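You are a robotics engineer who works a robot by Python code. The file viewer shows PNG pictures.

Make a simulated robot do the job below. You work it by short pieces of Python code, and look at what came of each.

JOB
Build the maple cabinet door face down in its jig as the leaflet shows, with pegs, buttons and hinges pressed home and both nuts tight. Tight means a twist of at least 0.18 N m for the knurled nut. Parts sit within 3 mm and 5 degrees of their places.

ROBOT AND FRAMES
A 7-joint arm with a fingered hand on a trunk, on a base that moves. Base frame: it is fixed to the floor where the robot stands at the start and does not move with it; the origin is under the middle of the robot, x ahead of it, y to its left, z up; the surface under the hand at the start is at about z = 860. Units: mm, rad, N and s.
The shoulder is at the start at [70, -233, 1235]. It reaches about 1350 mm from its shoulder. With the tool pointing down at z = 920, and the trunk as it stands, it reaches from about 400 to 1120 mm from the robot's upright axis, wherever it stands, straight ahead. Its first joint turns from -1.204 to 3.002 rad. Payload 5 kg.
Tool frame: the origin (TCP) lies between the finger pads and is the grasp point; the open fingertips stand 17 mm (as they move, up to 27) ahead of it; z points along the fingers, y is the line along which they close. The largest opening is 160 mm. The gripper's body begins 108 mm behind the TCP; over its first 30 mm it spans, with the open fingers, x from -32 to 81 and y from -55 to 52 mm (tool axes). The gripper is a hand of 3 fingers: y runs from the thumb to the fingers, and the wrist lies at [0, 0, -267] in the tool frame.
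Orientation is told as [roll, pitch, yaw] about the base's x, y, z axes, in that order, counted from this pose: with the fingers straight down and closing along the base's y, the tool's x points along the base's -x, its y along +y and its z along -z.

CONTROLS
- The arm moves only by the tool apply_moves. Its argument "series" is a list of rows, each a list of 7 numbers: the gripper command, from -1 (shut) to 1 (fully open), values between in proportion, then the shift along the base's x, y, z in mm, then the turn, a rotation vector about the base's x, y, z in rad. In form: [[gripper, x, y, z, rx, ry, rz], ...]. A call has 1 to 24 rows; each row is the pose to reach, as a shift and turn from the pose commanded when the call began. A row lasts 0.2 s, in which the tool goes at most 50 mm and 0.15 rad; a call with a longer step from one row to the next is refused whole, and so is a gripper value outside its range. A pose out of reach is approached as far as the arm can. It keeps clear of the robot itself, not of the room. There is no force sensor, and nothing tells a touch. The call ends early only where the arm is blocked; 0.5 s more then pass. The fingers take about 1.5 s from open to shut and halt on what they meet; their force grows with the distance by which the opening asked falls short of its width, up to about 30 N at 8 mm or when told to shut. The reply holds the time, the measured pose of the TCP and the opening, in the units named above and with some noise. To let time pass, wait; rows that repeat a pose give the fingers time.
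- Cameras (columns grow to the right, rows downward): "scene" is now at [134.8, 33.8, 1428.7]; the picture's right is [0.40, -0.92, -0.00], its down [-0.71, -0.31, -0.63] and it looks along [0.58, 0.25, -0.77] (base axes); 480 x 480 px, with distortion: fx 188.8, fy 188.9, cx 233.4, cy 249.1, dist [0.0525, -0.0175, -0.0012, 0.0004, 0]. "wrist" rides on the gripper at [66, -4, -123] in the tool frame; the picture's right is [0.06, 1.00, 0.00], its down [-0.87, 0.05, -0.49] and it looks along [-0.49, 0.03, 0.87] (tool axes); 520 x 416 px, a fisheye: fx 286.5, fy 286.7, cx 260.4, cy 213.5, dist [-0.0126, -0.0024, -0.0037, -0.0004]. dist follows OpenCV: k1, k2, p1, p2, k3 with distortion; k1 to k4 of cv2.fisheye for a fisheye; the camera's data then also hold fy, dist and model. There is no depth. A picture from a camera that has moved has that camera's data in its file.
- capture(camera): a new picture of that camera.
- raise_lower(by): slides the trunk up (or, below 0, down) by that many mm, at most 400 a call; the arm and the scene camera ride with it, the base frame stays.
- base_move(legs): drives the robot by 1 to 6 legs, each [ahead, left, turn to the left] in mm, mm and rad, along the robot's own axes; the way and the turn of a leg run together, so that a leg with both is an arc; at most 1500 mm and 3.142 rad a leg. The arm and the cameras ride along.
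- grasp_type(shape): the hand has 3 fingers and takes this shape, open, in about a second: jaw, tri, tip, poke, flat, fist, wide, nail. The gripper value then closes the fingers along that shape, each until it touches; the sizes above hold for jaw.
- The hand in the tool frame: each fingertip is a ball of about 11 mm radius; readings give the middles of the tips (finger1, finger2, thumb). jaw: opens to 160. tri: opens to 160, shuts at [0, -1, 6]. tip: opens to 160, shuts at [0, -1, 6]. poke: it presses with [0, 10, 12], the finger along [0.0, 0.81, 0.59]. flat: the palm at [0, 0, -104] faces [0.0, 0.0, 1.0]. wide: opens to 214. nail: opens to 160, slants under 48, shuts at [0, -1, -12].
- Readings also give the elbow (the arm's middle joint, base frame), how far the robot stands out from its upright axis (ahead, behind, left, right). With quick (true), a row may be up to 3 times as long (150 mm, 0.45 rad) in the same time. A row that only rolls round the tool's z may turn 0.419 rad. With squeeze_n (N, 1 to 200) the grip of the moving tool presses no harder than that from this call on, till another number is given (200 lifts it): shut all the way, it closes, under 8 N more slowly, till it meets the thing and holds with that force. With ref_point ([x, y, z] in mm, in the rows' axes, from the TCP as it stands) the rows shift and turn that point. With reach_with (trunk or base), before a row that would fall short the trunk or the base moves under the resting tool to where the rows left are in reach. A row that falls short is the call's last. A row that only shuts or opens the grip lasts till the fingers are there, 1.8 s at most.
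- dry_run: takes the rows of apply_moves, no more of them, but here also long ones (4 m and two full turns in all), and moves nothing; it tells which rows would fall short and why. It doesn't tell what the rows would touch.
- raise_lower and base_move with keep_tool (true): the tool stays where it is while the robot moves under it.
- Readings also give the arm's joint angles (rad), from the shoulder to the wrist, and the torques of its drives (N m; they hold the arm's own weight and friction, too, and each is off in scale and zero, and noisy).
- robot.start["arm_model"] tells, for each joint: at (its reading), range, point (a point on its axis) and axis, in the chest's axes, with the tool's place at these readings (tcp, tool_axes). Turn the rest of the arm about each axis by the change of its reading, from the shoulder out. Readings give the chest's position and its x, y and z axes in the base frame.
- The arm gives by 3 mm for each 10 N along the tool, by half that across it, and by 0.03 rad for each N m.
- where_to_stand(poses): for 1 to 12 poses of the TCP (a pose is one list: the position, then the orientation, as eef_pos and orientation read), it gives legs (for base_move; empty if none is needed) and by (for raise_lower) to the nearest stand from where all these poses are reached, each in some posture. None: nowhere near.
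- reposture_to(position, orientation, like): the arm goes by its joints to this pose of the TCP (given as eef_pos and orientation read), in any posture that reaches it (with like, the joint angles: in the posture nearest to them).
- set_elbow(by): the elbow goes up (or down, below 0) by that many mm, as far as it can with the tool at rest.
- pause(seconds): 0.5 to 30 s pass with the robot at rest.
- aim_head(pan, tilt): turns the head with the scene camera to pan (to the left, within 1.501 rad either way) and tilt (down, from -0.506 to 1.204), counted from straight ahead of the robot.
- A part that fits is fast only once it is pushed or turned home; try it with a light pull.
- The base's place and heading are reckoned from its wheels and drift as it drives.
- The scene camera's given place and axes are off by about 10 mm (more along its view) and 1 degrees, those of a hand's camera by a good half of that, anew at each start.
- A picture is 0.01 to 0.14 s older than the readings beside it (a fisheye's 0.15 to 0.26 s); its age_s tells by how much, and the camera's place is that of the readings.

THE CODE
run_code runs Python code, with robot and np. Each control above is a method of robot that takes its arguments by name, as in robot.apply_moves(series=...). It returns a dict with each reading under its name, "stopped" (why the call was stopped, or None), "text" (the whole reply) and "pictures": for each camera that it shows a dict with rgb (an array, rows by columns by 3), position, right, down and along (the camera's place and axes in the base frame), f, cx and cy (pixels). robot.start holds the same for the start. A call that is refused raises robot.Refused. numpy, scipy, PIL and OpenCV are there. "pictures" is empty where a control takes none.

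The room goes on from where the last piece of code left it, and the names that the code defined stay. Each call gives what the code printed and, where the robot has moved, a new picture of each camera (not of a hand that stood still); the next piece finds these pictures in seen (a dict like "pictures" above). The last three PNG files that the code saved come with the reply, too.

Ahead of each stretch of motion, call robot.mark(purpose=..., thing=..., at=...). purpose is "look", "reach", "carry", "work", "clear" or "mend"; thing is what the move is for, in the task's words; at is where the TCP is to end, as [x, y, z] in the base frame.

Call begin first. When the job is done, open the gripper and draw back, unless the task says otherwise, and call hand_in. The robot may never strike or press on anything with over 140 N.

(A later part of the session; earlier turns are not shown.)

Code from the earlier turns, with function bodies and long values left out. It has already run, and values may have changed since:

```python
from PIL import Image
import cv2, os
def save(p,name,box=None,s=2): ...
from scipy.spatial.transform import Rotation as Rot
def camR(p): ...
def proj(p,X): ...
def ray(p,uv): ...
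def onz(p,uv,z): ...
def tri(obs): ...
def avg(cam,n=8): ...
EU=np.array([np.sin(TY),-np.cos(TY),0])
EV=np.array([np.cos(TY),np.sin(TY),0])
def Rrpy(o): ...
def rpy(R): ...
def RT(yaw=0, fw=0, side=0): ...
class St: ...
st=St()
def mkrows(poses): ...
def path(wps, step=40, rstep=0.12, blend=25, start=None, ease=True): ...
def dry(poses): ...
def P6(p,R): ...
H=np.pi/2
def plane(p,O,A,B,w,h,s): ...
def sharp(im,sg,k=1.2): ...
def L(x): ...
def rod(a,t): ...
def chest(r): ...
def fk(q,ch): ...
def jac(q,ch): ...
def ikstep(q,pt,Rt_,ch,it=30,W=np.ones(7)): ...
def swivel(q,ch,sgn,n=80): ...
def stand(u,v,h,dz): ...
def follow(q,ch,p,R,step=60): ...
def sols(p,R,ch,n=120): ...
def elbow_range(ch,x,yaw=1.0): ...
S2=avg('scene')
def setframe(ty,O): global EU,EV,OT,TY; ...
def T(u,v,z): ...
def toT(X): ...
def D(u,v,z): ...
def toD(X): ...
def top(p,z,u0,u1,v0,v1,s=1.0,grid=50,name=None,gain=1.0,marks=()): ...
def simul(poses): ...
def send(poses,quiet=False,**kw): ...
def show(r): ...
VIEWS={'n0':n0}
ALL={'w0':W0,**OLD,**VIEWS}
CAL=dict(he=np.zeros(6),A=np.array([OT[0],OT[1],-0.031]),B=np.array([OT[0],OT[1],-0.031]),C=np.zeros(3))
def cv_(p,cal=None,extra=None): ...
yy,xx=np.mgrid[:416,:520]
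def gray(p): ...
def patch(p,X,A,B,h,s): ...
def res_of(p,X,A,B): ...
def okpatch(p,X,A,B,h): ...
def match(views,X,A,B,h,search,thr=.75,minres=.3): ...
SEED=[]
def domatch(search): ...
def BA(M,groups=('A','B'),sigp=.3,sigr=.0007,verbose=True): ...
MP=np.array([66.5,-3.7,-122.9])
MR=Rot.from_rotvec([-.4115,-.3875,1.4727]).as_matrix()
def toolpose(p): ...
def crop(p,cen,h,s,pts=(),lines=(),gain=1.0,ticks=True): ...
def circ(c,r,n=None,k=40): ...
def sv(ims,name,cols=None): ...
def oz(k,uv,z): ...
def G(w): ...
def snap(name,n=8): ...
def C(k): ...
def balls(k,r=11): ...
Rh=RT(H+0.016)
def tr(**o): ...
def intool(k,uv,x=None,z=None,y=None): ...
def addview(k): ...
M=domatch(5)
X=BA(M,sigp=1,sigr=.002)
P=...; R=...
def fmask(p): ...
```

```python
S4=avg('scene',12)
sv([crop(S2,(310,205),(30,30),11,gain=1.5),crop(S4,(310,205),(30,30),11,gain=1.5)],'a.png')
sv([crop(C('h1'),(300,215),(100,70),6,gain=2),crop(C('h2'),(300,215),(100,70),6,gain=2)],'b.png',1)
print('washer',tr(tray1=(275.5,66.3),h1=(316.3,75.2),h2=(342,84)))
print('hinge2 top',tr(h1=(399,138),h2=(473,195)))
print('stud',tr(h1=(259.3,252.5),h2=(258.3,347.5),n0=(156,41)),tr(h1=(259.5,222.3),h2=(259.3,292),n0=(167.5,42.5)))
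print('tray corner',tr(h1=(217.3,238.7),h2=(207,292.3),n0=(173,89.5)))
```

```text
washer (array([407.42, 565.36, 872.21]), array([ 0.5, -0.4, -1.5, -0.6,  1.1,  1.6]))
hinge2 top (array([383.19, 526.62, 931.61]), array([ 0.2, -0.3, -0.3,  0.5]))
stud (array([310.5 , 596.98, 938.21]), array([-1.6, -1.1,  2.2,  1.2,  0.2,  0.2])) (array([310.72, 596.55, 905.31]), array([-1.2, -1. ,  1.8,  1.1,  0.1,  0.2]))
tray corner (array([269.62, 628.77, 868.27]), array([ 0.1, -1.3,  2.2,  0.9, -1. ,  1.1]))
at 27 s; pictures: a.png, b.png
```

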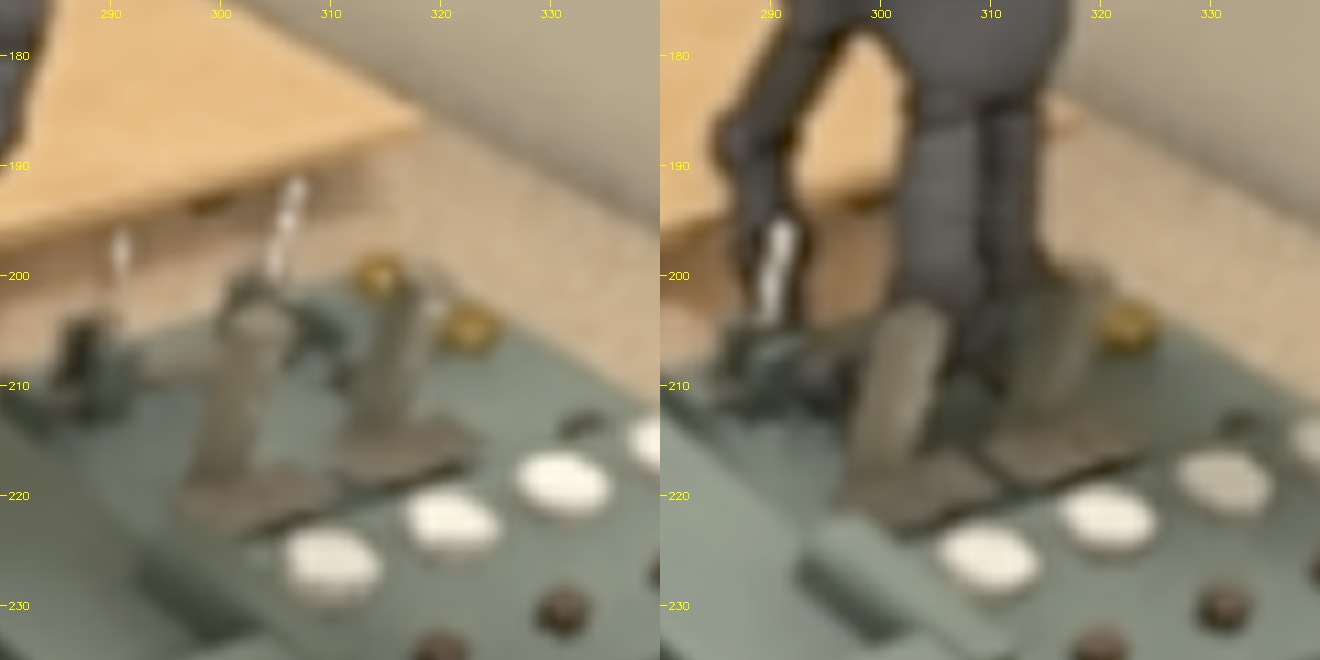

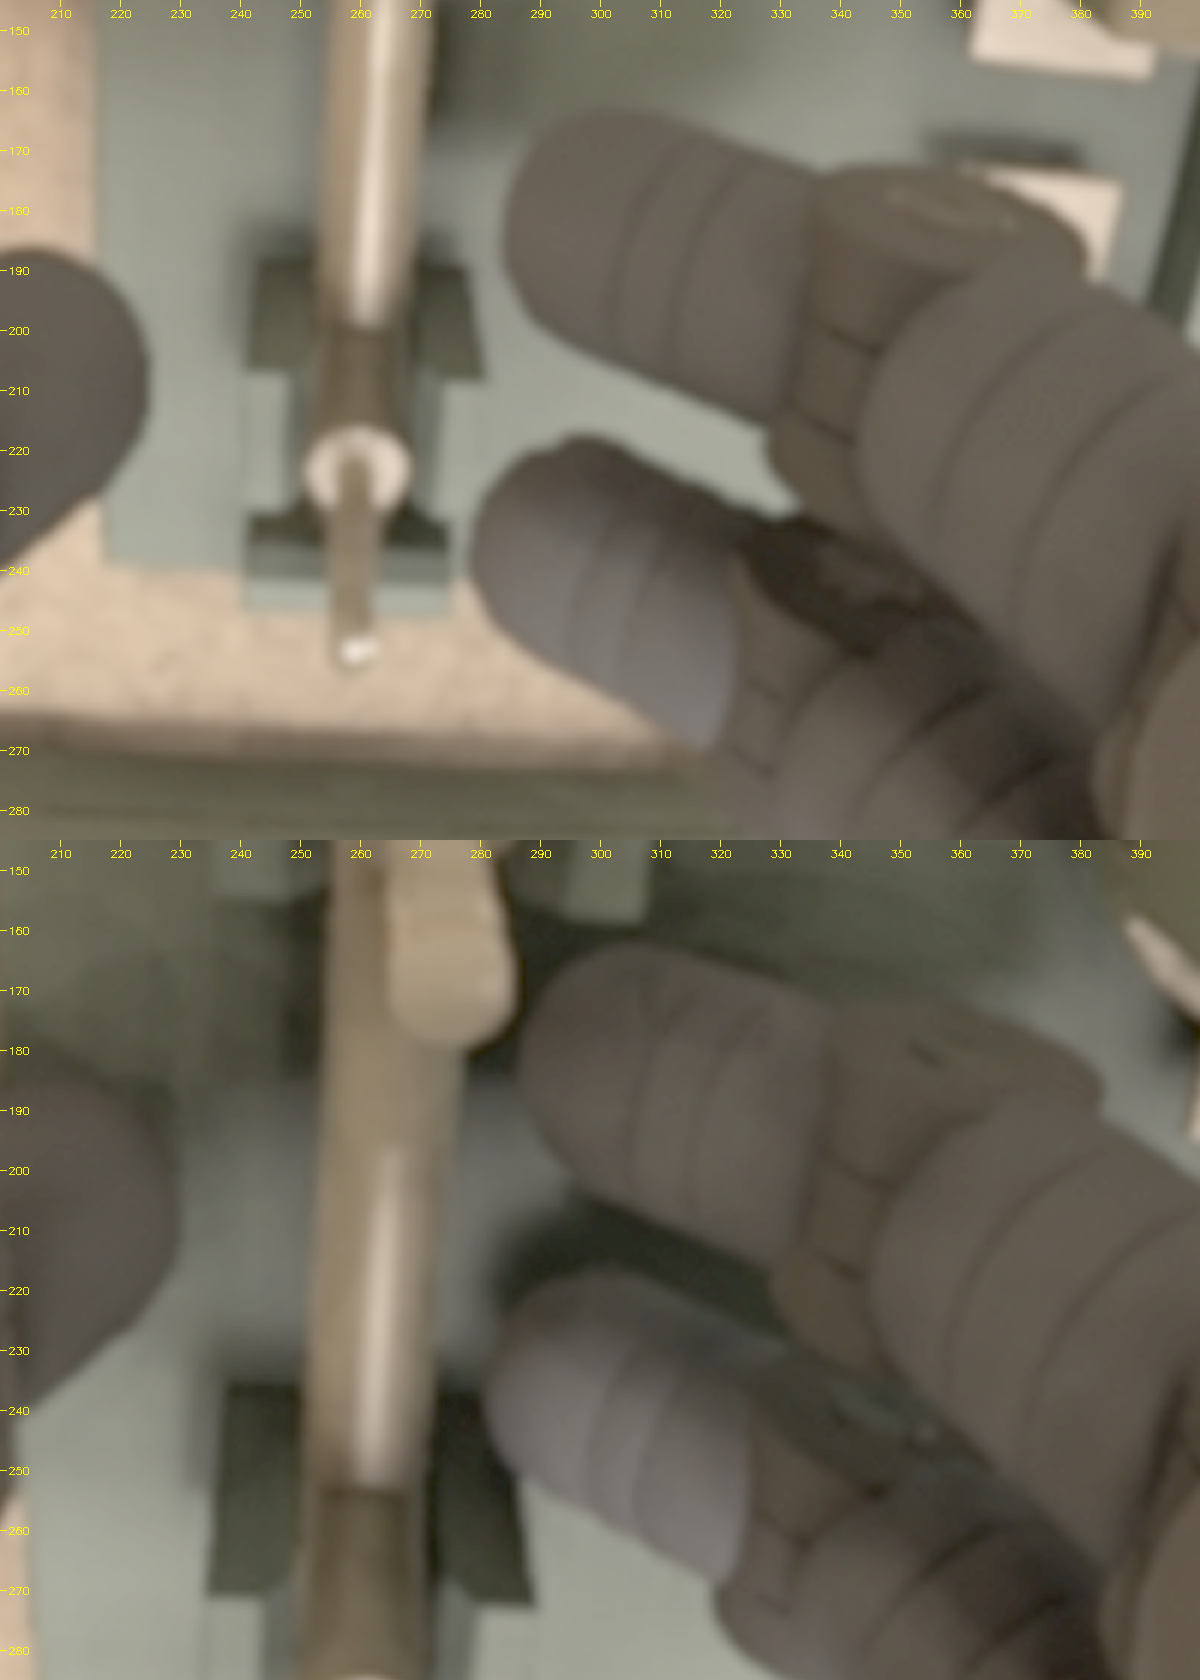

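```python
p0=T(349.3,595.8,885.2)
send([(p0,Rh,G(26)),(p0,Rh,-1),(p0,Rh,-1)]); snap('h3')
robot.mark(purpose='carry',thing='handle',at=L(T(78,424,886)))
send(path([(p0+[0,0,20],Rh,-1)],step=8)); snap('h4')
sv([crop(C(k),(265,205),(90,165),4,lines=balls(k),gain=1.7) for k in ('h3','h4')],'b.png')
```

```text
t 28.2 T [348.77 596.27 886.6 ] cmd [349.3 595.8 885.2] rot err mrad [2. 3. 3.] w 5.8 elbow [ 427.  173. 1350.] q [ 2.2   0.56 -2.26  1.64 -1.21  0.49 -1.03] tq [46.15, -7.56, 14.96, -5.2, -0.63, 0.57, 0.21]
h3 tool [347.84 596.94 887.15] off cmd [-1.46  1.14  1.95] rot [0.5 3.8 2.8] tips [[15.3, 17.3, 5.8], [-14.8, 17.8, 6.2], [0.3, -11.9, 4.7]] w 5.8
t 30.2 T [348.56 595.07 906.3 ] cmd [349.3 595.8 905.2] rot err mrad [-4.  4.  2.] w 0.0 elbow [ 421.  174. 1361.] q [ 2.22  0.56 -2.26  1.63 -1.24  0.52 -1.05] tq [50.45, -9.12, 17.39, -7.42, -0.08, 0.28, 0.16]
h4 tool [348.49 594.5  906.54] off cmd [-0.81 -1.3   1.34] rot [-5.2  3.3  3.7] tips [[14.8, 8.3, 4.8], [-14.3, 7.7, 4.8], [-0.1, -2.8, 1.9]] w 0.0
at 30 s; pictures: scene, wrist, b.png
```

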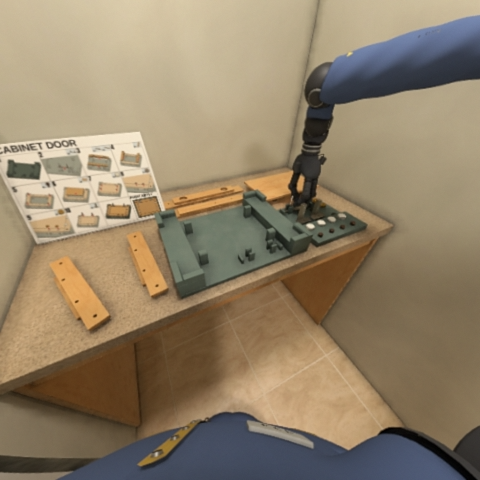

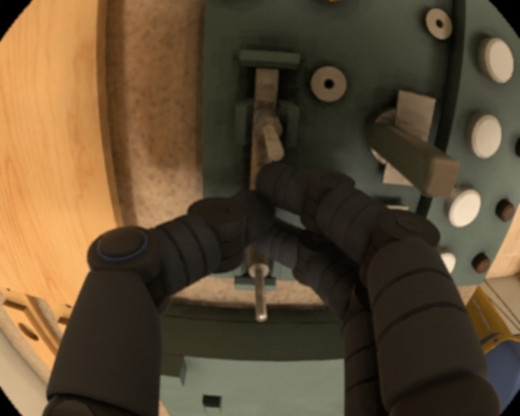

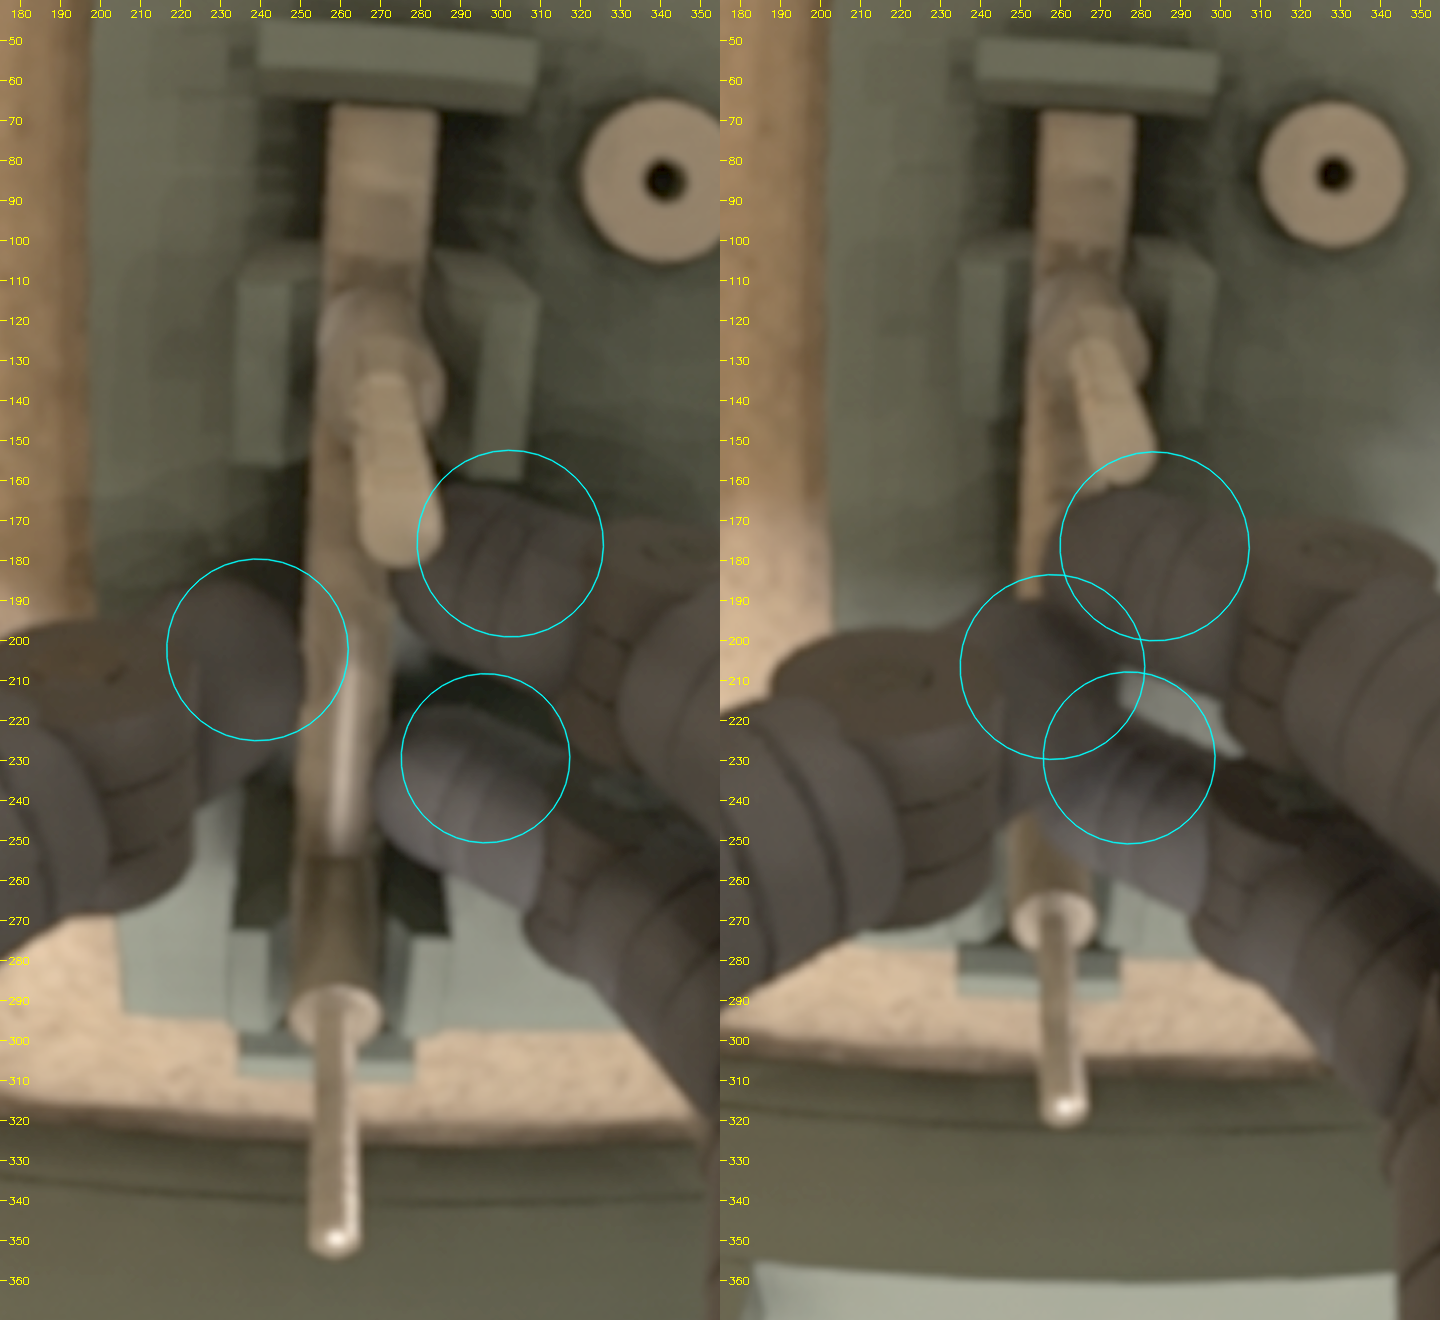

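```python
robot.mark(purpose='mend',thing='handle',at=L(T(349,596,885)))
send(path([(T(349,596,968),Rh,G(20))],step=22))
r=robot.grasp_type(shape='nail'); st.last=r; st.g=1; show(r); print(r['fingertips'])
r=send([(st.p,Rh,G(26))]); snap('h5')
S5=avg('scene')
sv([crop(C('h5'),(260,208),(260,208),2.6,lines=balls('h5'),gain=1.6)],'b.png')
sv([crop(S5,(310,175),(50,60),8,gain=1.5)],'a.png')
```

```text
t 31.5 T [350.15 595.67 968.9 ] cmd [349. 596. 968.] rot err mrad [-2.  4.  2.] w 18.8 elbow [ 408.  166. 1390.] q [ 2.28  0.54 -2.24  1.58 -1.31  0.59 -1.1 ] tq [49.31, -9.47, 16.19, -7.95, -0.14, 0.26, 0.16]
t 32.4 T [349.9  595.55 968.8 ] cmd [349. 596. 968.] rot err mrad [-4.  4.  2.] w 159.8 elbow [ 408.  166. 1390.] q [ 2.28  0.54 -2.24  1.58 -1.31  0.59 -1.1 ] tq [49.12, -8.99, 16.75, -8.02, -0.03, 0.24, 0.24]
[[15.0, 89.7, 7.1], [-15.0, 88.7, 7.1], [0.3, -90.5, 5.9]]
t 35.3 T [349.9  595.55 968.7 ] cmd [349. 596. 968.] rot err mrad [-4.  4.  2.] w 26.6 elbow [ 408.  166. 1390.] q [ 2.28  0.54 -2.24  1.58 -1.31  0.59 -1.1 ] tq [49.34, -8.45, 16.73, -7.88, -0.02, 0.18, 0.22]
h5 tool [348.76 595.42 969.03] off cmd [-0.24 -0.58  1.03] rot [-4.7  3.2  2. ] tips [[15.4, 21.8, -12.1], [-14.5, 22.2, -12.4], [0.4, -25.2, -14.5]] w 26.6
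at 35 s; pictures: scene, wrist, b.png, a.png
```

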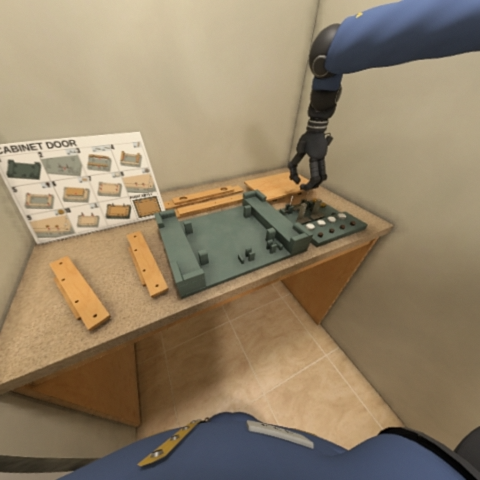

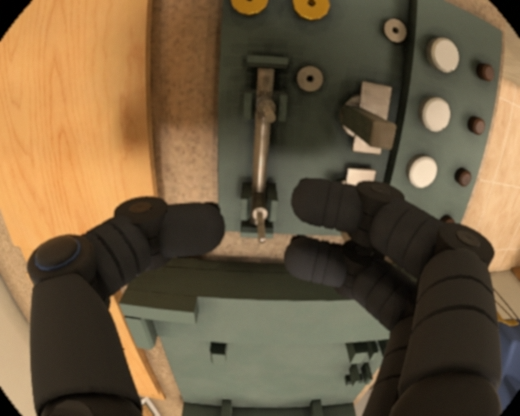

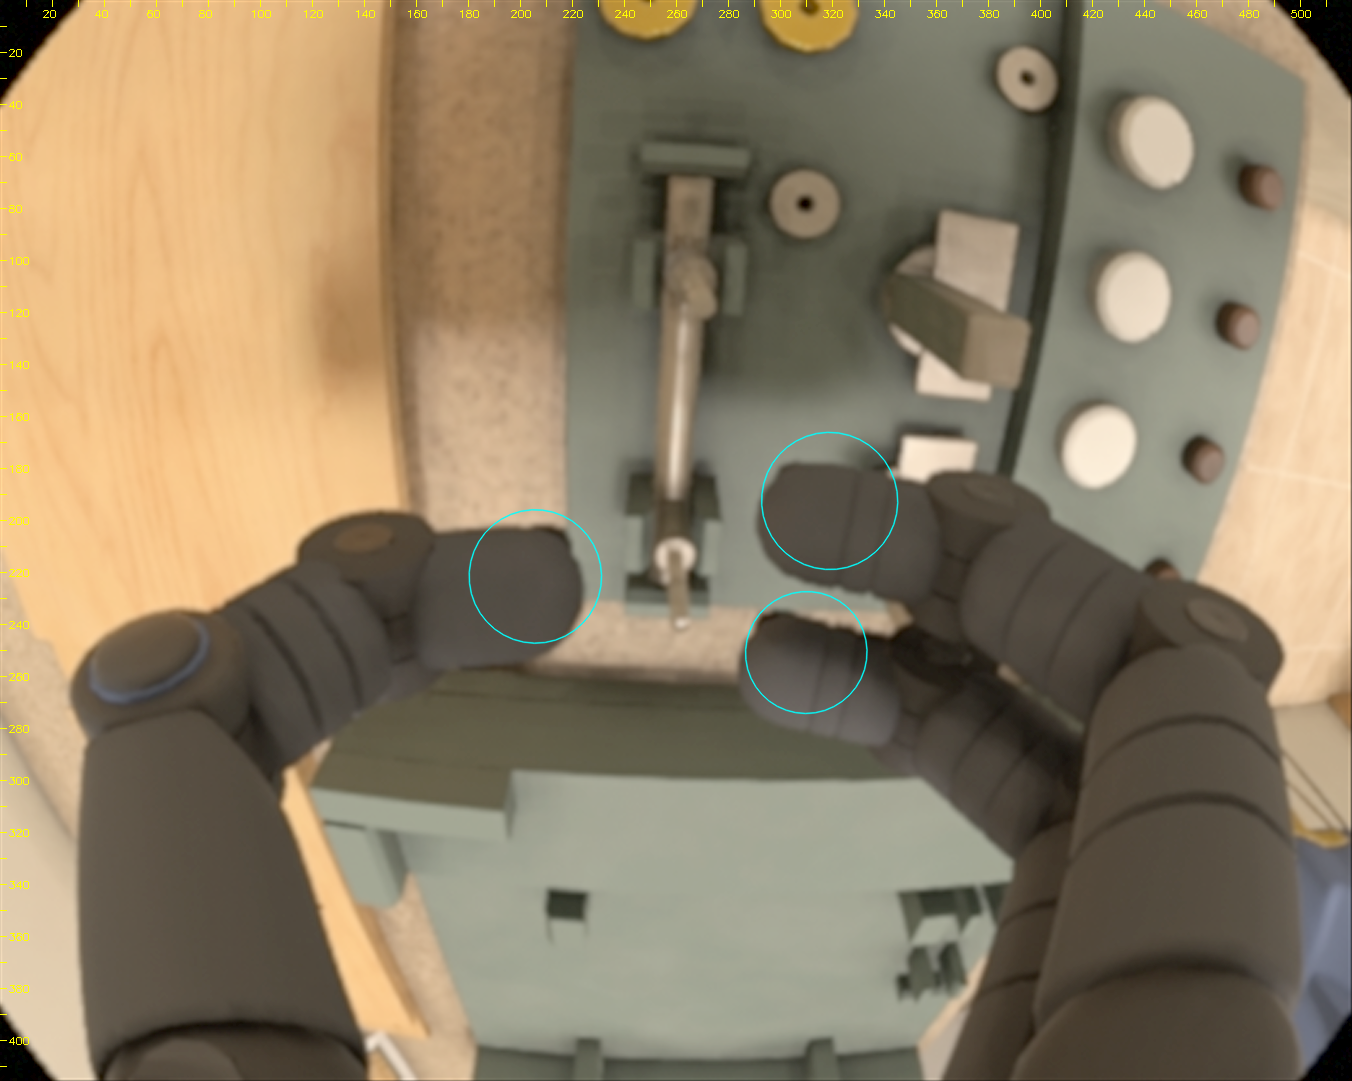

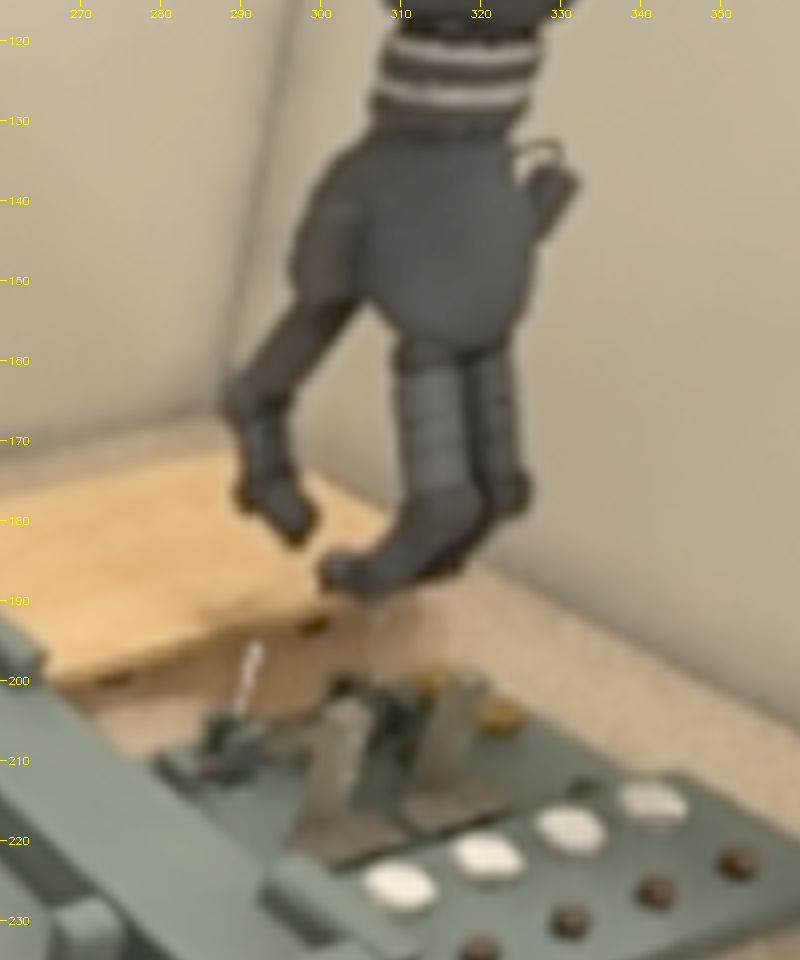

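```python
Rh=RT(-H+0.016)
p0=T(348.5,597,968)
ps=[(p0,RT(H+0.016-np.pi*i/8),G(26)) for i in range(1,9)]
print(simul(ps))
send(ps+[(T(348.5,597,955),Rh,G(26)),(T(348.5,597,945),Rh,G(26))]); snap('h6')
sv([crop(C('h6'),(260,208),(260,208),2.6,lines=balls('h6'),pts=[T(309.5,596.3,904.5),T(385.5,597.5,904.5),T(309.5,596.5,938),T(385.5,597.5,938),T(406,565.2,873.5)],gain=1.6)],'b.png')
```

```text
(array([ 2.17,  0.59, -2.05,  1.55, -1.47,  0.49,  2.  ]), np.float64(437.9093462772297), np.float64(0.04804960073989884))
t 37.9 T [349.91 597.67 947.7 ] cmd [348.5 597.  945. ] rot err mrad [-1.  1.  5.] w 25.4 elbow [ 430.  167. 1357.] q [ 2.2   0.58 -2.14  1.58 -1.37  0.51  2.03] tq [49.85, -8.57, 18.09, -6.59, 0.05, 0.12, 0.14]
h6 tool [348.86 595.3  947.03] off cmd [ 0.36 -1.7   2.03] rot [-1.4  2.5  2.8] tips [[15.4, 24.1, -12.7], [-15.2, 24.3, -11.8], [0.5, -24.7, -12.8]] w 25.4
at 38 s; pictures: scene, wrist, b.png
```

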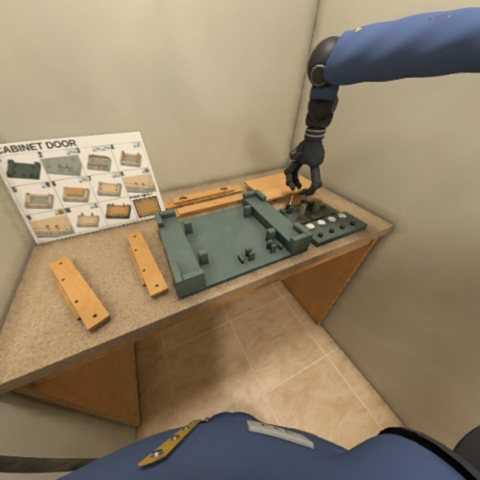

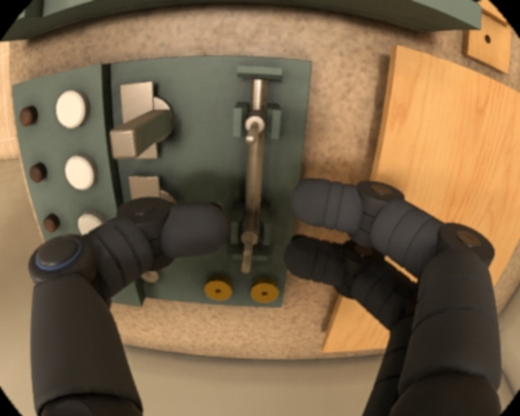

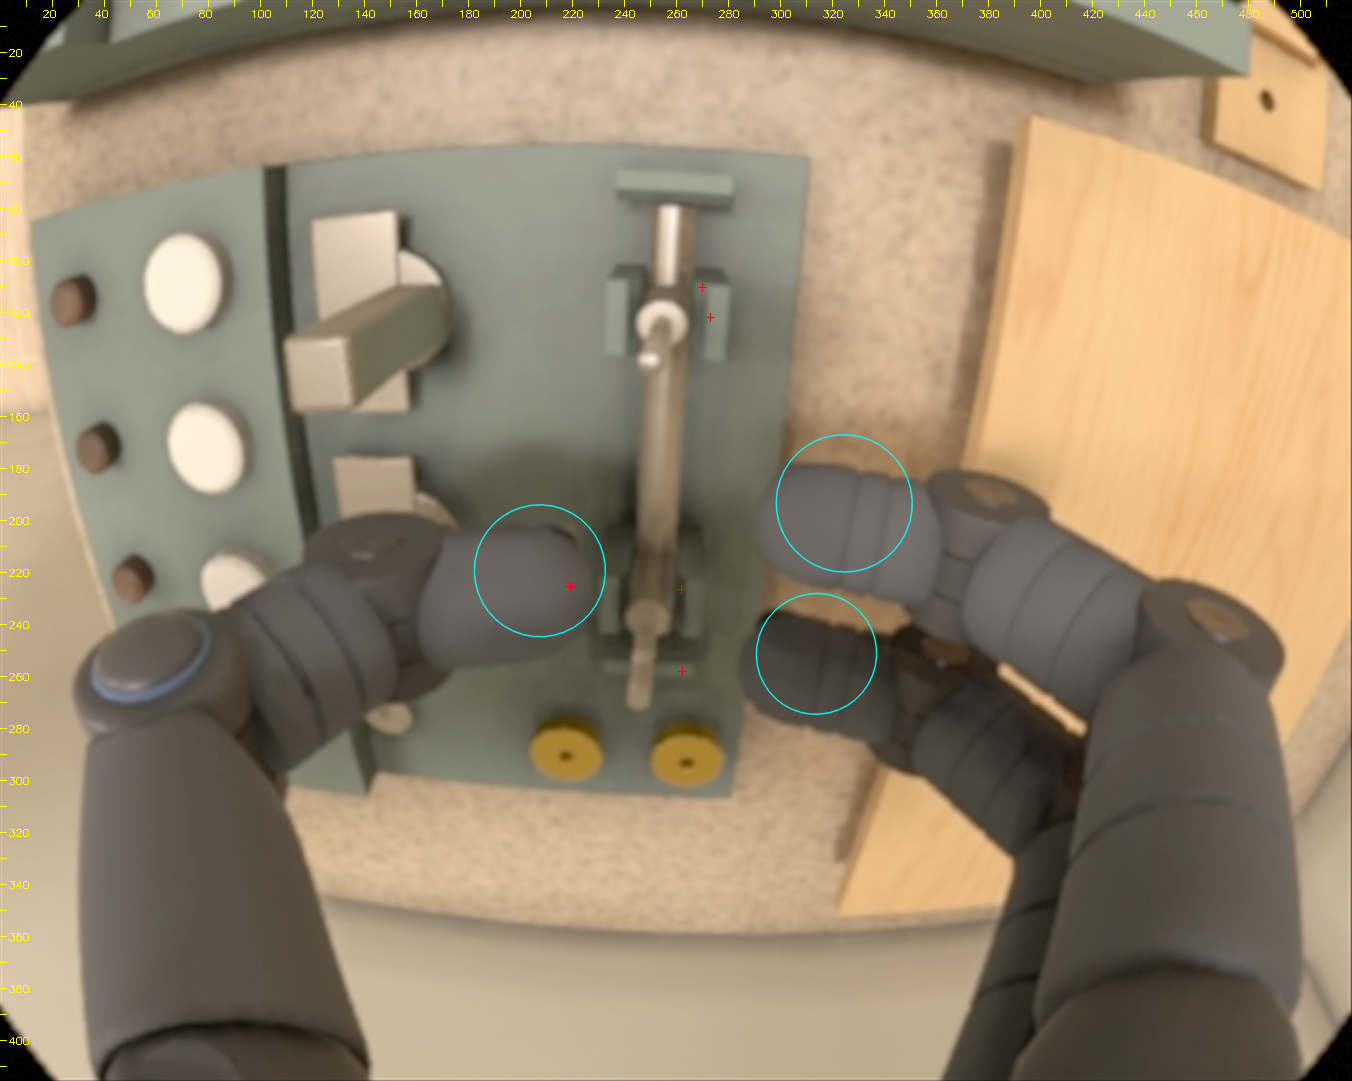

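```python
CAL['he']=CAL['he']+np.r_[MR.T@np.array([4.2,4.7,0]),0,0,0]
for k in ('h4','h5','h6'): addview(k)
for s in SEED:
    if toT(s[1])[0]>240: s[1]=s[1]+D(4,-4.5,0)
def seedfrom(k,uv,z,h,kind='tray'): SEED.append([kind,onz(C(k),uv,z),EU,EV,h])
for uv,z,h in [((217.5,290),877,16),((264,293),877,16),((70,109),892,17),((79,172),892,17),((27,115),900,10),((37,172),900,10),((487,38.5),870,10),((310,60),868,10),((396,45),900,10),((120,84),884,8),((152,81),884,8)]: seedfrom('h6',uv,z,h)
for v in range(400,660,20): SEED.append(['tab',T(258,v,860),EU,EV,9])
for u in range(300,540,25):
    for v in range(700,800,25): SEED.append(['pan',T(u,v,900),EU,EV,14])
M=domatch(10); X=BA(M,sigp=1,sigr=.002)
for (i,o),x in zip(M,X): 
    if np.linalg.norm(SEED[i][1]-x)<15: SEED[i][1]=x
M=domatch(5); X=BA(M,sigp=1,sigr=.002)
for (i,o),x in zip(M,X):
    if SEED[i][0] in('tray','hole'): print(SEED[i][0],toT(x),list(o))
P,R=toolpose(VIEWS['h6']); print('cam in tool',R.T@(C('h6')['position']-P))
print('post L',tr(h5=(259.5,213.3),h6=(254.3,124.3),h1=(259.5,222.3)))
print('post R',tr(h5=(265,106),h6=(248.5,237.3),h1=(267,107)))
```

```text
he [ 1.66 -3.45  3.18  0.84 -1.49  7.79] sd [0.6  0.94 1.39 1.35 1.3  1.86] [('A', array([-1.29, -5.37, -7.53])), ('B', array([ -3.72,  -2.75, -24.3 ]))]
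  w0 85 med px 0.06 [ 0.    0.    0.61  0.53 -0.01 -0.  ]
  leaf 67 med px 0.05 [ 0.8  -0.57 -0.21 -1.16 -0.22  0.83]
  w1 116 med px 0.07 [-1.61  0.06  0.82 -1.08  1.17  0.63]
  jig0 40 med px 0.08 [ 0.95  0.47  1.2   2.73 -3.52 -4.45]
  tray0 55 med px 0.1 [-0.14  0.04 -0.74 -0.22 -0.4   2.23]
  n0 50 med px 0.09 [ 0.53  0.27 -1.21 -0.95 -0.02 -0.34]
  tray1 59 med px 0.08 [-0.72  0.43 -0.15 -2.59  4.18  1.6 ]
  h1 26 med px 0.05 [ 0.21 -0.18 -0.56 -0.46  0.15 -0.98]
  h4 27 med px 0.09 [ 0.09 -0.25 -0.86  0.26 -1.72 -0.57]
  h5 29 med px 0.07 [-0.04 -0.17 -0.    0.19 -1.28  0.75]
  h6 45 med px 0.08 [ 0.17  0.46  1.1  -0.48  0.58 -0.68]
table z [856.52 857.59 860.03]
he [ 1.78 -3.67  3.1  -0.37 -1.46  6.65] sd [0.6  0.95 1.41 1.35 1.32 1.88] [('A', array([-1.62, -4.28, -8.09])), ('B', array([ -3.64,  -3.54, -23.84]))]
  w0 90 med px 0.06 [ 0.    0.    0.65 -0.32  0.68  0.  ]
  leaf 60 med px 0.06 [ 0.59 -0.41 -0.22 -0.59 -0.32  0.71]
  w1 107 med px 0.06 [-1.19  0.15 -0.07 -0.94  1.24  0.39]
  jig0 33 med px 0.14 [ 0.94 -0.07  1.35  3.94 -2.31 -3.27]
  tray0 55 med px 0.08 [-0.34  0.32 -0.78 -0.67 -0.63  1.7 ]
  n0 51 med px 0.09 [ 0.59 -0.12 -1.18 -0.86  0.12 -0.47]
  tray1 56 med px 0.07 [-0.79  0.19 -0.22 -1.85  3.61  1.54]
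  h1 27 med px 0.05 [ 0.18 -0.11 -0.34 -0.36 -0.   -0.88]
  h4 23 med px 0.07 [ 0.04 -0.11 -0.62  0.33 -1.85 -0.66]
  h5 31 med px 0.07 [-0.04 -0.13  0.16  0.33 -1.35  0.89]
  h6 40 med px 0.06 [ 0.21  0.39  1.19 -0.84  0.45 -0.6 ]
table z [857.31 857.98 860.42]
hole [ 73.31 777.37 878.4 ] ['tray0', 'n0', 'w0', 'tray1']
hole [153.31 779.07 878.5 ] ['tray0', 'n0', 'w0']
hole [218.55 773.66 868.96] ['h6', 'w0']
hole [-37.28 867.43 878.34] ['w0', 'leaf', 'tray0', 'n0']
hole [-259.93  677.94  876.31] ['w0', 'w1']
hole [-264.12  603.88  877.47] ['w0', 'w1']
hole [-460.22  632.63  877.77] ['w1', 'w0']
hole [-442.74  558.61  877.91] ['w1', 'w0']
tray [304.77 447.22 889.99] ['h6', 'tray1', 'w0']
tray [354.75 448.78 890.31] ['h6', 'h1', 'h5', 'h4', 'tray1']
tray [406.78 457.06 889.29] ['h4', 'h1', 'h5', 'tray1']
tray [414.7  564.99 872.51] ['h4', 'h1', 'h5', 'tray1']
tray [410.25 562.77 872.1 ] ['h4', 'h1', 'h5', 'tray1']
tray [459.9  501.15 872.24] ['h1', 'h5', 'tray1']
tray [357.19 456.42 890.07] ['h1', 'h6', 'h4', 'h5', 'tray1']
tray [406.81 457.02 889.19] ['h4', 'h1', 'h5', 'tray1']
tray [456.42 457.31 890.08] ['h1', 'h5', 'tray1']
tray [304.59 457.49 889.87] ['h6', 'tray1', 'w0']
tray [353.98 458.45 890.06] ['h6', 'h4', 'h1', 'h5', 'tray1']
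tray [345.47 414.26 886.01] ['tray1', 'h5', 'h1']
tray [211.72 776.27 868.96] ['h6', 'w0']
tray [270.39 625.82 862.07] ['h6', 'n0', 'tray1', 'jig0', 'w0']
tray [290.09 521.11 879.91] ['h6', 'n0', 'tray0', 'jig0', 'w0']
cam in tool [  68.28   -2.03 -118.4 ]
post L (array([313.77, 591.62, 904.44]), array([-0.6, -0.1,  0.8,  0. ,  1.3,  0.2]))
post R (array([390.9 , 593.12, 903.43]), array([ 0.2,  0.8,  1.3,  0. ,  1.3, -0.8]))
at 38 s; pictures: none, as the robot has not moved
```

```python
print(oz('h6',[(254.3,124.3),(248.5,237.3)],904))
robot.mark(purpose='reach',thing='handle',at=L(T(352,593,869)))
a=(T(352,593.8,925),Rh,G(26)); b=(T(352,593.8,880),Rh,G(26))
send(path([a,b],step=18,blend=5)+[(T(352,593.8,873),Rh,G(26))]); snap('h7')
send([(T(352,593.8,868.5),Rh,G(26))]); snap('h8')
sv([crop(C(k),(260,205),(100,165),3.6,gain=1.7) for k in ('h7','h8')],'b.png')
```

```text
[[313.89 591.19 904.  ]
 [390.57 592.23 904.  ]]
t 39.8 T [352.83 595.15 875.3 ] cmd [352.  593.8 873. ] rot err mrad [-0.  1.  5.] w 25.4 elbow [ 439.  176. 1340.] q [ 2.17  0.58 -2.23  1.64 -1.24  0.46  2.1 ] tq [49.32, -7.79, 18.33, -6.45, -0.15, 0.21, 0.17]
h7 tool [351.68 593.95 874.44] off cmd [-0.32  0.15  1.44] rot [-0.7  2.3  6. ] tips [[15.4, 24.1, -12.7], [-15.2, 24.3, -11.8], [0.5, -24.7, -12.8]] w 25.4
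t 40.4 T [352.02 592.57 870.3 ] cmd [352.  593.8 868.5] rot err mrad [-1.  1.  5.] w 25.4 elbow [ 440.  175. 1337.] q [ 2.16  0.59 -2.23  1.64 -1.24  0.46  2.1 ] tq [50.6, -7.67, 18.14, -6.79, 0.12, 0.12, 0.19]
h8 tool [349.6  590.93 870.14] off cmd [-2.4  -2.87  1.64] rot [-1.   2.4  4.1] tips [[15.4, 24.1, -12.7], [-15.2, 24.3, -11.8], [0.5, -24.7, -12.8]] w 25.4
at 40 s; pictures: scene, wrist, b.png
```

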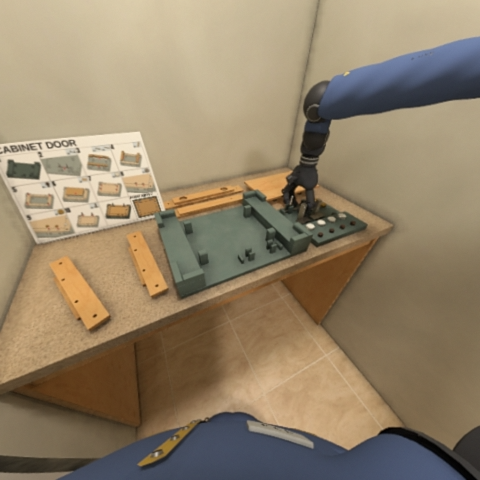

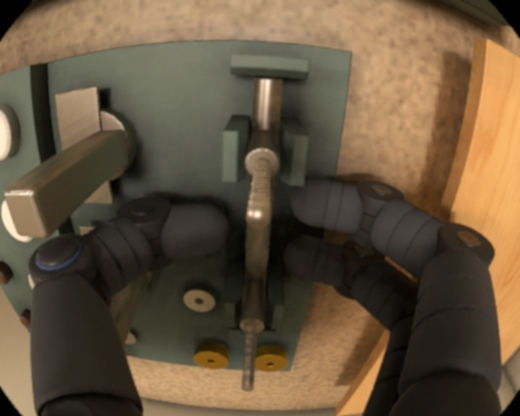

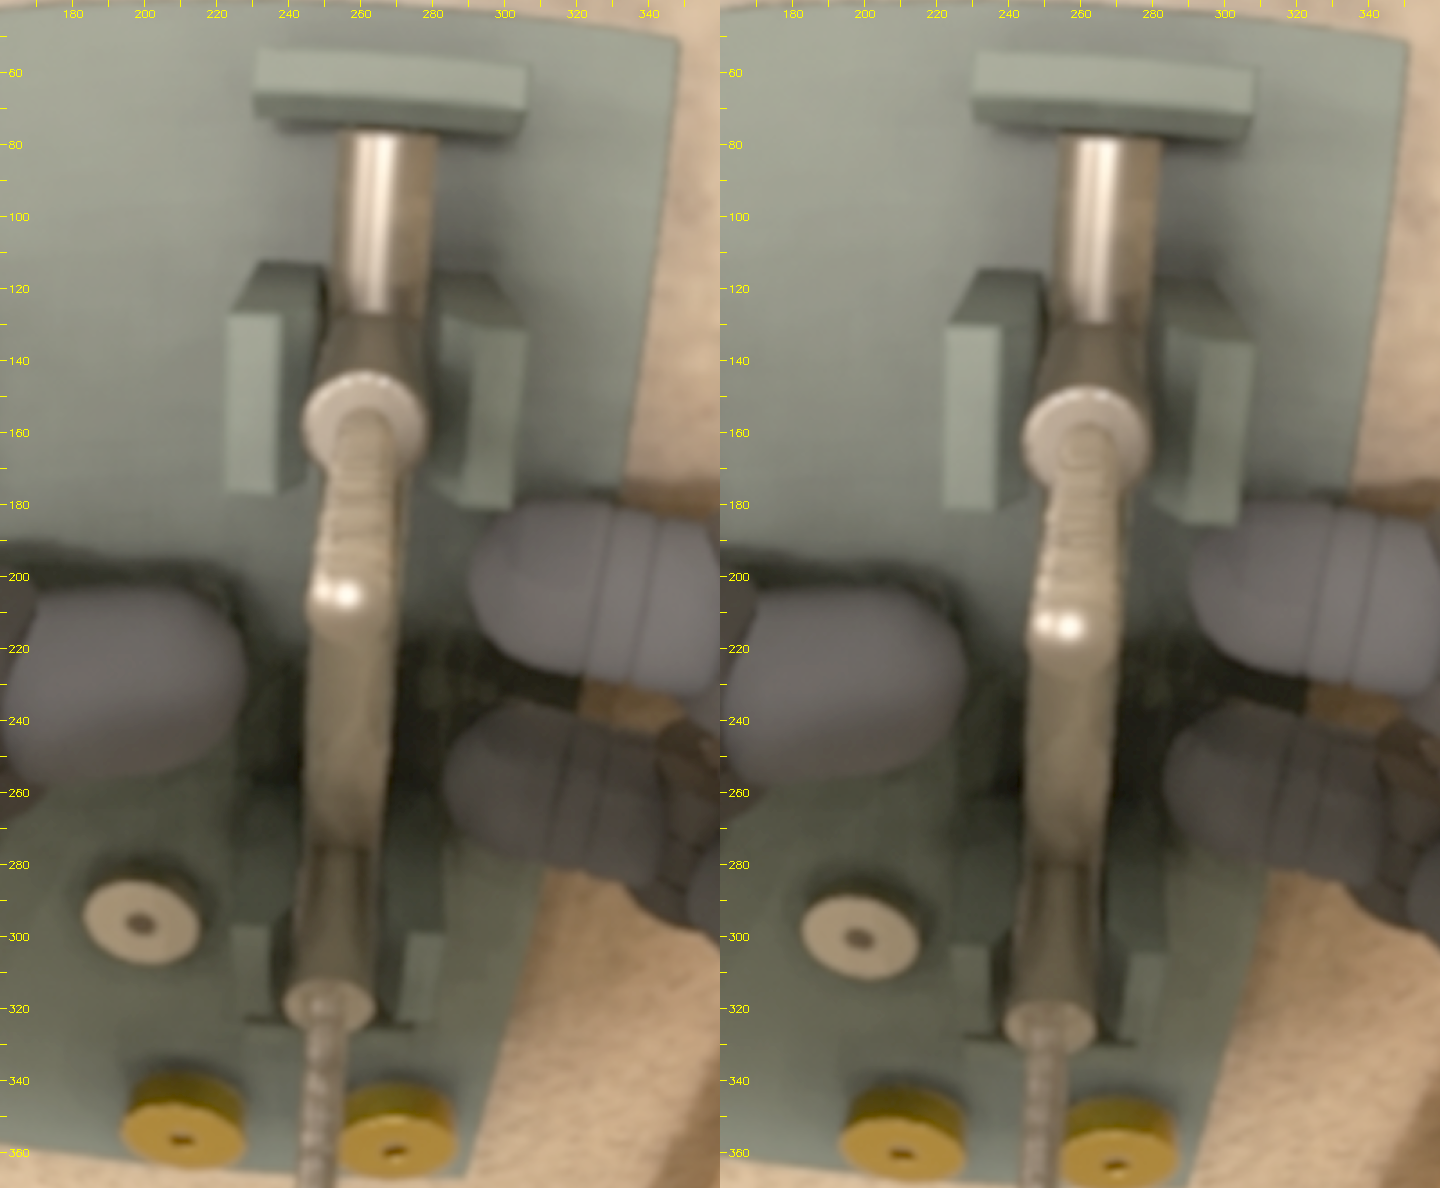

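```python
for (i,o),x in zip(M,X): 
    if np.linalg.norm(SEED[i][1]-x)<15: SEED[i][1]=x
for k in ('h7','h8'): addview(k)
for u in range(240,270,14):
    for v in range(500,680,16): SEED.append(['tab',T(u+6,v,858.5),EU,EV,7])
for u in range(270,340,14):
    for v in (640,655,668): SEED.append(['tab',T(u,v,858.5),EU,EV,7])
for uv,z,h in [((199,296.5),872.3,12),((210,356),876,10),((269.5,359),876,10)]: seedfrom('h7',uv,z,h)
CH=chest(VIEWS['h6']['read'])
def setsrc(src):
    for k,p in ALL.items():
        if 'raw' not in p: p['raw']={a:p[a].copy() for a in ('position','right','down','along')}
        p.update(p['raw'])
        if p['grp']=='C' and src!='cam':
            if src=='cmd': P,R=p['cmd']
            if src=='fk': P,R=fk(p['read']['joint angles'],CH)[:2]; U,_,Vt=np.linalg.svd(R); R=U@Vt
            if src=='read': P,R=np.array(p['read']['eef_pos']),Rrpy(p['read']['orientation'])
            p['position']=P+R@MP; p['right'],p['down'],p['along']=(R@MR).T
M=domatch(6)
CAL0={k:v.copy() for k,v in CAL.items()}
for src in ('cam','cmd','fk','read'):
    setsrc(src); CAL.update({k:v.copy() for k,v in CAL0.items()}); print('====',src); X_=BA(M,sigp=1,sigr=.002)
setsrc('cam'); CAL.update(CAL0)
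for k,p in VIEWS.items(): print(k,p['read']['robot x, y, heading'],p['read']['chest position'],p['read']['chest axes'][0],p['read']['chest axes'][2])
```

```text
==== cam
he [ 1.64 -3.17  3.5  -0.17 -1.44  7.36] sd [0.41 0.81 1.28 1.11 1.18 1.75] [('A', array([-2.27, -4.64, -7.24])), ('B', array([ -4.18,  -3.75, -23.26]))]
  w0 90 med px 0.05 [ 0.   -0.    0.77 -0.34  0.51  0.  ]
  leaf 60 med px 0.05 [ 0.6  -0.71 -0.21 -0.86 -0.27  0.86]
  w1 108 med px 0.06 [-1.26  0.16  0.29 -1.29  1.12  0.29]
  jig0 42 med px 0.09 [ 1.    0.21  0.65  4.5  -3.52 -3.43]
  tray0 83 med px 0.12 [-0.34  0.34 -0.68 -0.54 -0.87  1.79]
  n0 70 med px 0.09 [ 0.17  0.07 -1.1  -0.8  -0.    0.13]
  tray1 85 med px 0.1 [-0.57  0.28 -0.12 -2.35  4.28  1.54]
  h1 30 med px 0.06 [ 0.27 -0.2  -0.44 -0.35  0.22 -1.15]
  h4 26 med px 0.08 [ 0.08 -0.21 -0.8   0.21 -1.51 -1.14]
  h5 37 med px 0.07 [ 0.01 -0.15  0.1   0.02 -1.35  0.59]
  h6 98 med px 0.08 [-0.08  1.53  1.23 -0.02  0.91  0.06]
  h7 73 med px 0.08 [-1.36 -0.28 -0.52  0.01  0.41 -1.09]
  h8 76 med px 0.07 [ 1.66 -0.98  0.67  0.12 -0.15  0.76]
table z [857.92 859.68 860.17]
==== cmd
he [ 1.05 -2.93  2.84 -0.52 -0.01  6.3 ] sd [0.41 0.81 1.28 1.11 1.18 1.74] [('A', array([ -1.82,  -2.41, -10.17])), ('B', array([ -3.8 ,  -1.61, -26.11]))]
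  w0 90 med px 0.06 [-0.   -0.    0.3  -0.19  0.34 -0.  ]
  leaf 60 med px 0.05 [ 0.62 -0.17 -0.43  0.1  -0.02  0.8 ]
  w1 108 med px 0.06 [-1.47  0.11  0.19 -1.42  1.53  0.33]
  jig0 42 med px 0.1 [ 1.15  0.2   0.26  4.15 -3.52 -3.55]
  tray0 83 med px 0.12 [-0.31 -0.14 -1.2  -1.08 -2.51  1.74]
  n0 70 med px 0.09 [ 0.19 -0.11 -1.01 -1.01 -0.01 -1.15]
  tray1 85 med px 0.1 [-0.33  1.7  -0.44 -1.02  2.92 -1.6 ]
  h1 30 med px 0.06 [-0.14  0.09 -0.36  0.01  0.27 -0.16]
  h4 26 med px 0.09 [-0.23 -0.73 -0.65 -0.12  0.11 -0.2 ]
  h5 37 med px 0.07 [ 0.28 -0.9   0.16 -0.26  0.13 -0.06]
  h6 98 med px 0.08 [ 0.    0.41  2.32  0.29  1.41 -0.08]
  h7 73 med px 0.08 [ 0.14 -0.35 -0.27  0.26  0.22  1.89]
  h8 76 med px 0.07 [-0.21 -0.05  1.11  0.34  0.04  1.84]
table z [857.93 858.66 859.09]
==== fk
he [ 1.57 -3.51  5.38 -0.01 -2.32  7.19] sd [0.41 0.81 1.28 1.12 1.19 1.75] [('A', array([-5.02, -5.35, -7.38])), ('B', array([ -7.22,  -4.73, -23.52]))]
  w0 90 med px 0.05 [ 0.   -0.    1.76 -0.88 -0.5   0.  ]
  leaf 60 med px 0.05 [ 0.33 -1.33  0.12 -1.89 -0.68  1.08]
  w1 108 med px 0.06 [-0.95  0.06  0.7  -1.69  0.01  0.28]
  jig0 42 med px 0.11 [ 1.25  0.22  2.06  3.23 -4.82 -3.08]
  tray0 83 med px 0.12 [-0.62  1.05  0.67 -1.75 -3.49  1.17]
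  n0 70 med px 0.09 [ 0.16  0.25 -0.64 -1.31  0.57  2.3 ]
  tray1 85 med px 0.1 [ 0.23  0.64 -1.85 -2.18  4.37 -0.65]
  h1 30 med px 0.06 [-0.09 -0.47 -0.59 -1.03 -0.24 -0.96]
  h4 26 med px 0.08 [ 0.38 -0.66 -0.7  -0.35  0.35 -0.88]
  h5 37 med px 0.07 [-0.32 -0.33 -1.03 -0.68  0.73 -0.57]
  h6 98 med px 0.08 [ 0.28  1.03  0.2   0.54 -0.63 -2.08]
  h7 73 med px 0.08 [-0.37 -0.04 -1.42  0.94  0.46  1.54]
  h8 76 med px 0.07 [ 0.62 -0.16  0.27 -0.08 -0.59  0.47]
table z [857.13 862.06 862.68]
==== read
he [ 1.05 -3.55  3.31  0.08 -1.05  6.28] sd [0.41 0.81 1.28 1.11 1.18 1.75] [('A', array([-0.94, -4.66, -7.2 ])), ('B', array([ -3.42,  -3.76, -23.23]))]
  w0 90 med px 0.05 [-0.   -0.    0.79 -0.56  0.34  0.  ]
  leaf 60 med px 0.05 [ 0.55 -0.57 -0.16 -0.58 -0.2   1.03]
  w1 108 med px 0.06 [-1.24  0.12  0.26 -1.48  1.07  0.28]
  jig0 42 med px 0.1 [ 1.19  0.17  0.69  4.3  -3.78 -3.4 ]
  tray0 83 med px 0.11 [-0.5   0.28 -0.61 -0.89 -1.37  1.65]
  n0 70 med px 0.1 [ 0.45 -0.07 -0.45 -0.98  0.86  1.5 ]
  tray1 85 med px 0.09 [-0.71 -0.43 -0.83 -1.49  3.23 -0.49]
  h1 30 med px 0.06 [-0.28  0.49 -0.73  0.41  0.91  0.96]
  h4 26 med px 0.08 [ 0.3  -0.69 -0.28 -0.42 -1.1  -0.03]
  h5 37 med px 0.07 [ 0.13  0.46  0.72 -0.55 -1.23  0.15]
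  h6 98 med px 0.08 [-0.52  1.03  0.81  0.    0.94 -2.06]
  h7 73 med px 0.08 [-0.86 -0.46 -1.12 -0.08  0.67 -0.06]
  h8 76 med px 0.07 [ 1.37 -0.1   0.77  0.36 -0.49 -0.11]
table z [857.59 859.83 860.38]
n0 [-132.6, 202.6, -0.079] [-127.8, 197.9, 1084.7] [0.9967, -0.0813, -0.004] [0.0037, -0.0032, 1.0]
tray1 [-132.6, 202.7, -0.079] [-127.6, 198.1, 1084.5] [0.9967, -0.0815, -0.0045] [0.0042, -0.0038, 1.0]
h1 [-132.6, 202.6, -0.079] [-127.9, 197.3, 1083.6] [0.9967, -0.0813, -0.0047] [0.0044, -0.0041, 1.0]
h2 [-132.6, 202.6, -0.079] [-128.3, 197.4, 1083.8] [0.9967, -0.0814, -0.0043] [0.004, -0.004, 1.0]
h3 [-132.6, 202.6, -0.079] [-128.1, 197.5, 1083.6] [0.9967, -0.0813, -0.0045] [0.0042, -0.0039, 1.0]
h4 [-132.6, 202.6, -0.079] [-127.9, 197.2, 1083.6] [0.9967, -0.0813, -0.0048] [0.0044, -0.0042, 1.0]
h5 [-132.6, 202.6, -0.079] [-127.9, 197.3, 1083.6] [0.9967, -0.0813, -0.0047] [0.0044, -0.0041, 1.0]
h6 [-132.6, 202.6, -0.079] [-127.7, 197.1, 1083.4] [0.9967, -0.0814, -0.0049] [0.0045, -0.0043, 1.0]
h7 [-132.6, 202.6, -0.079] [-127.8, 197.0, 1083.3] [0.9967, -0.0813, -0.0048] [0.0045, -0.0043, 1.0]
h8 [-132.6, 202.6, -0.079] [-127.8, 197.1, 1083.3] [0.9967, -0.0813, -0.0048] [0.0045, -0.0043, 1.0]
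at 40 s; pictures: none, as the robot has not moved
```

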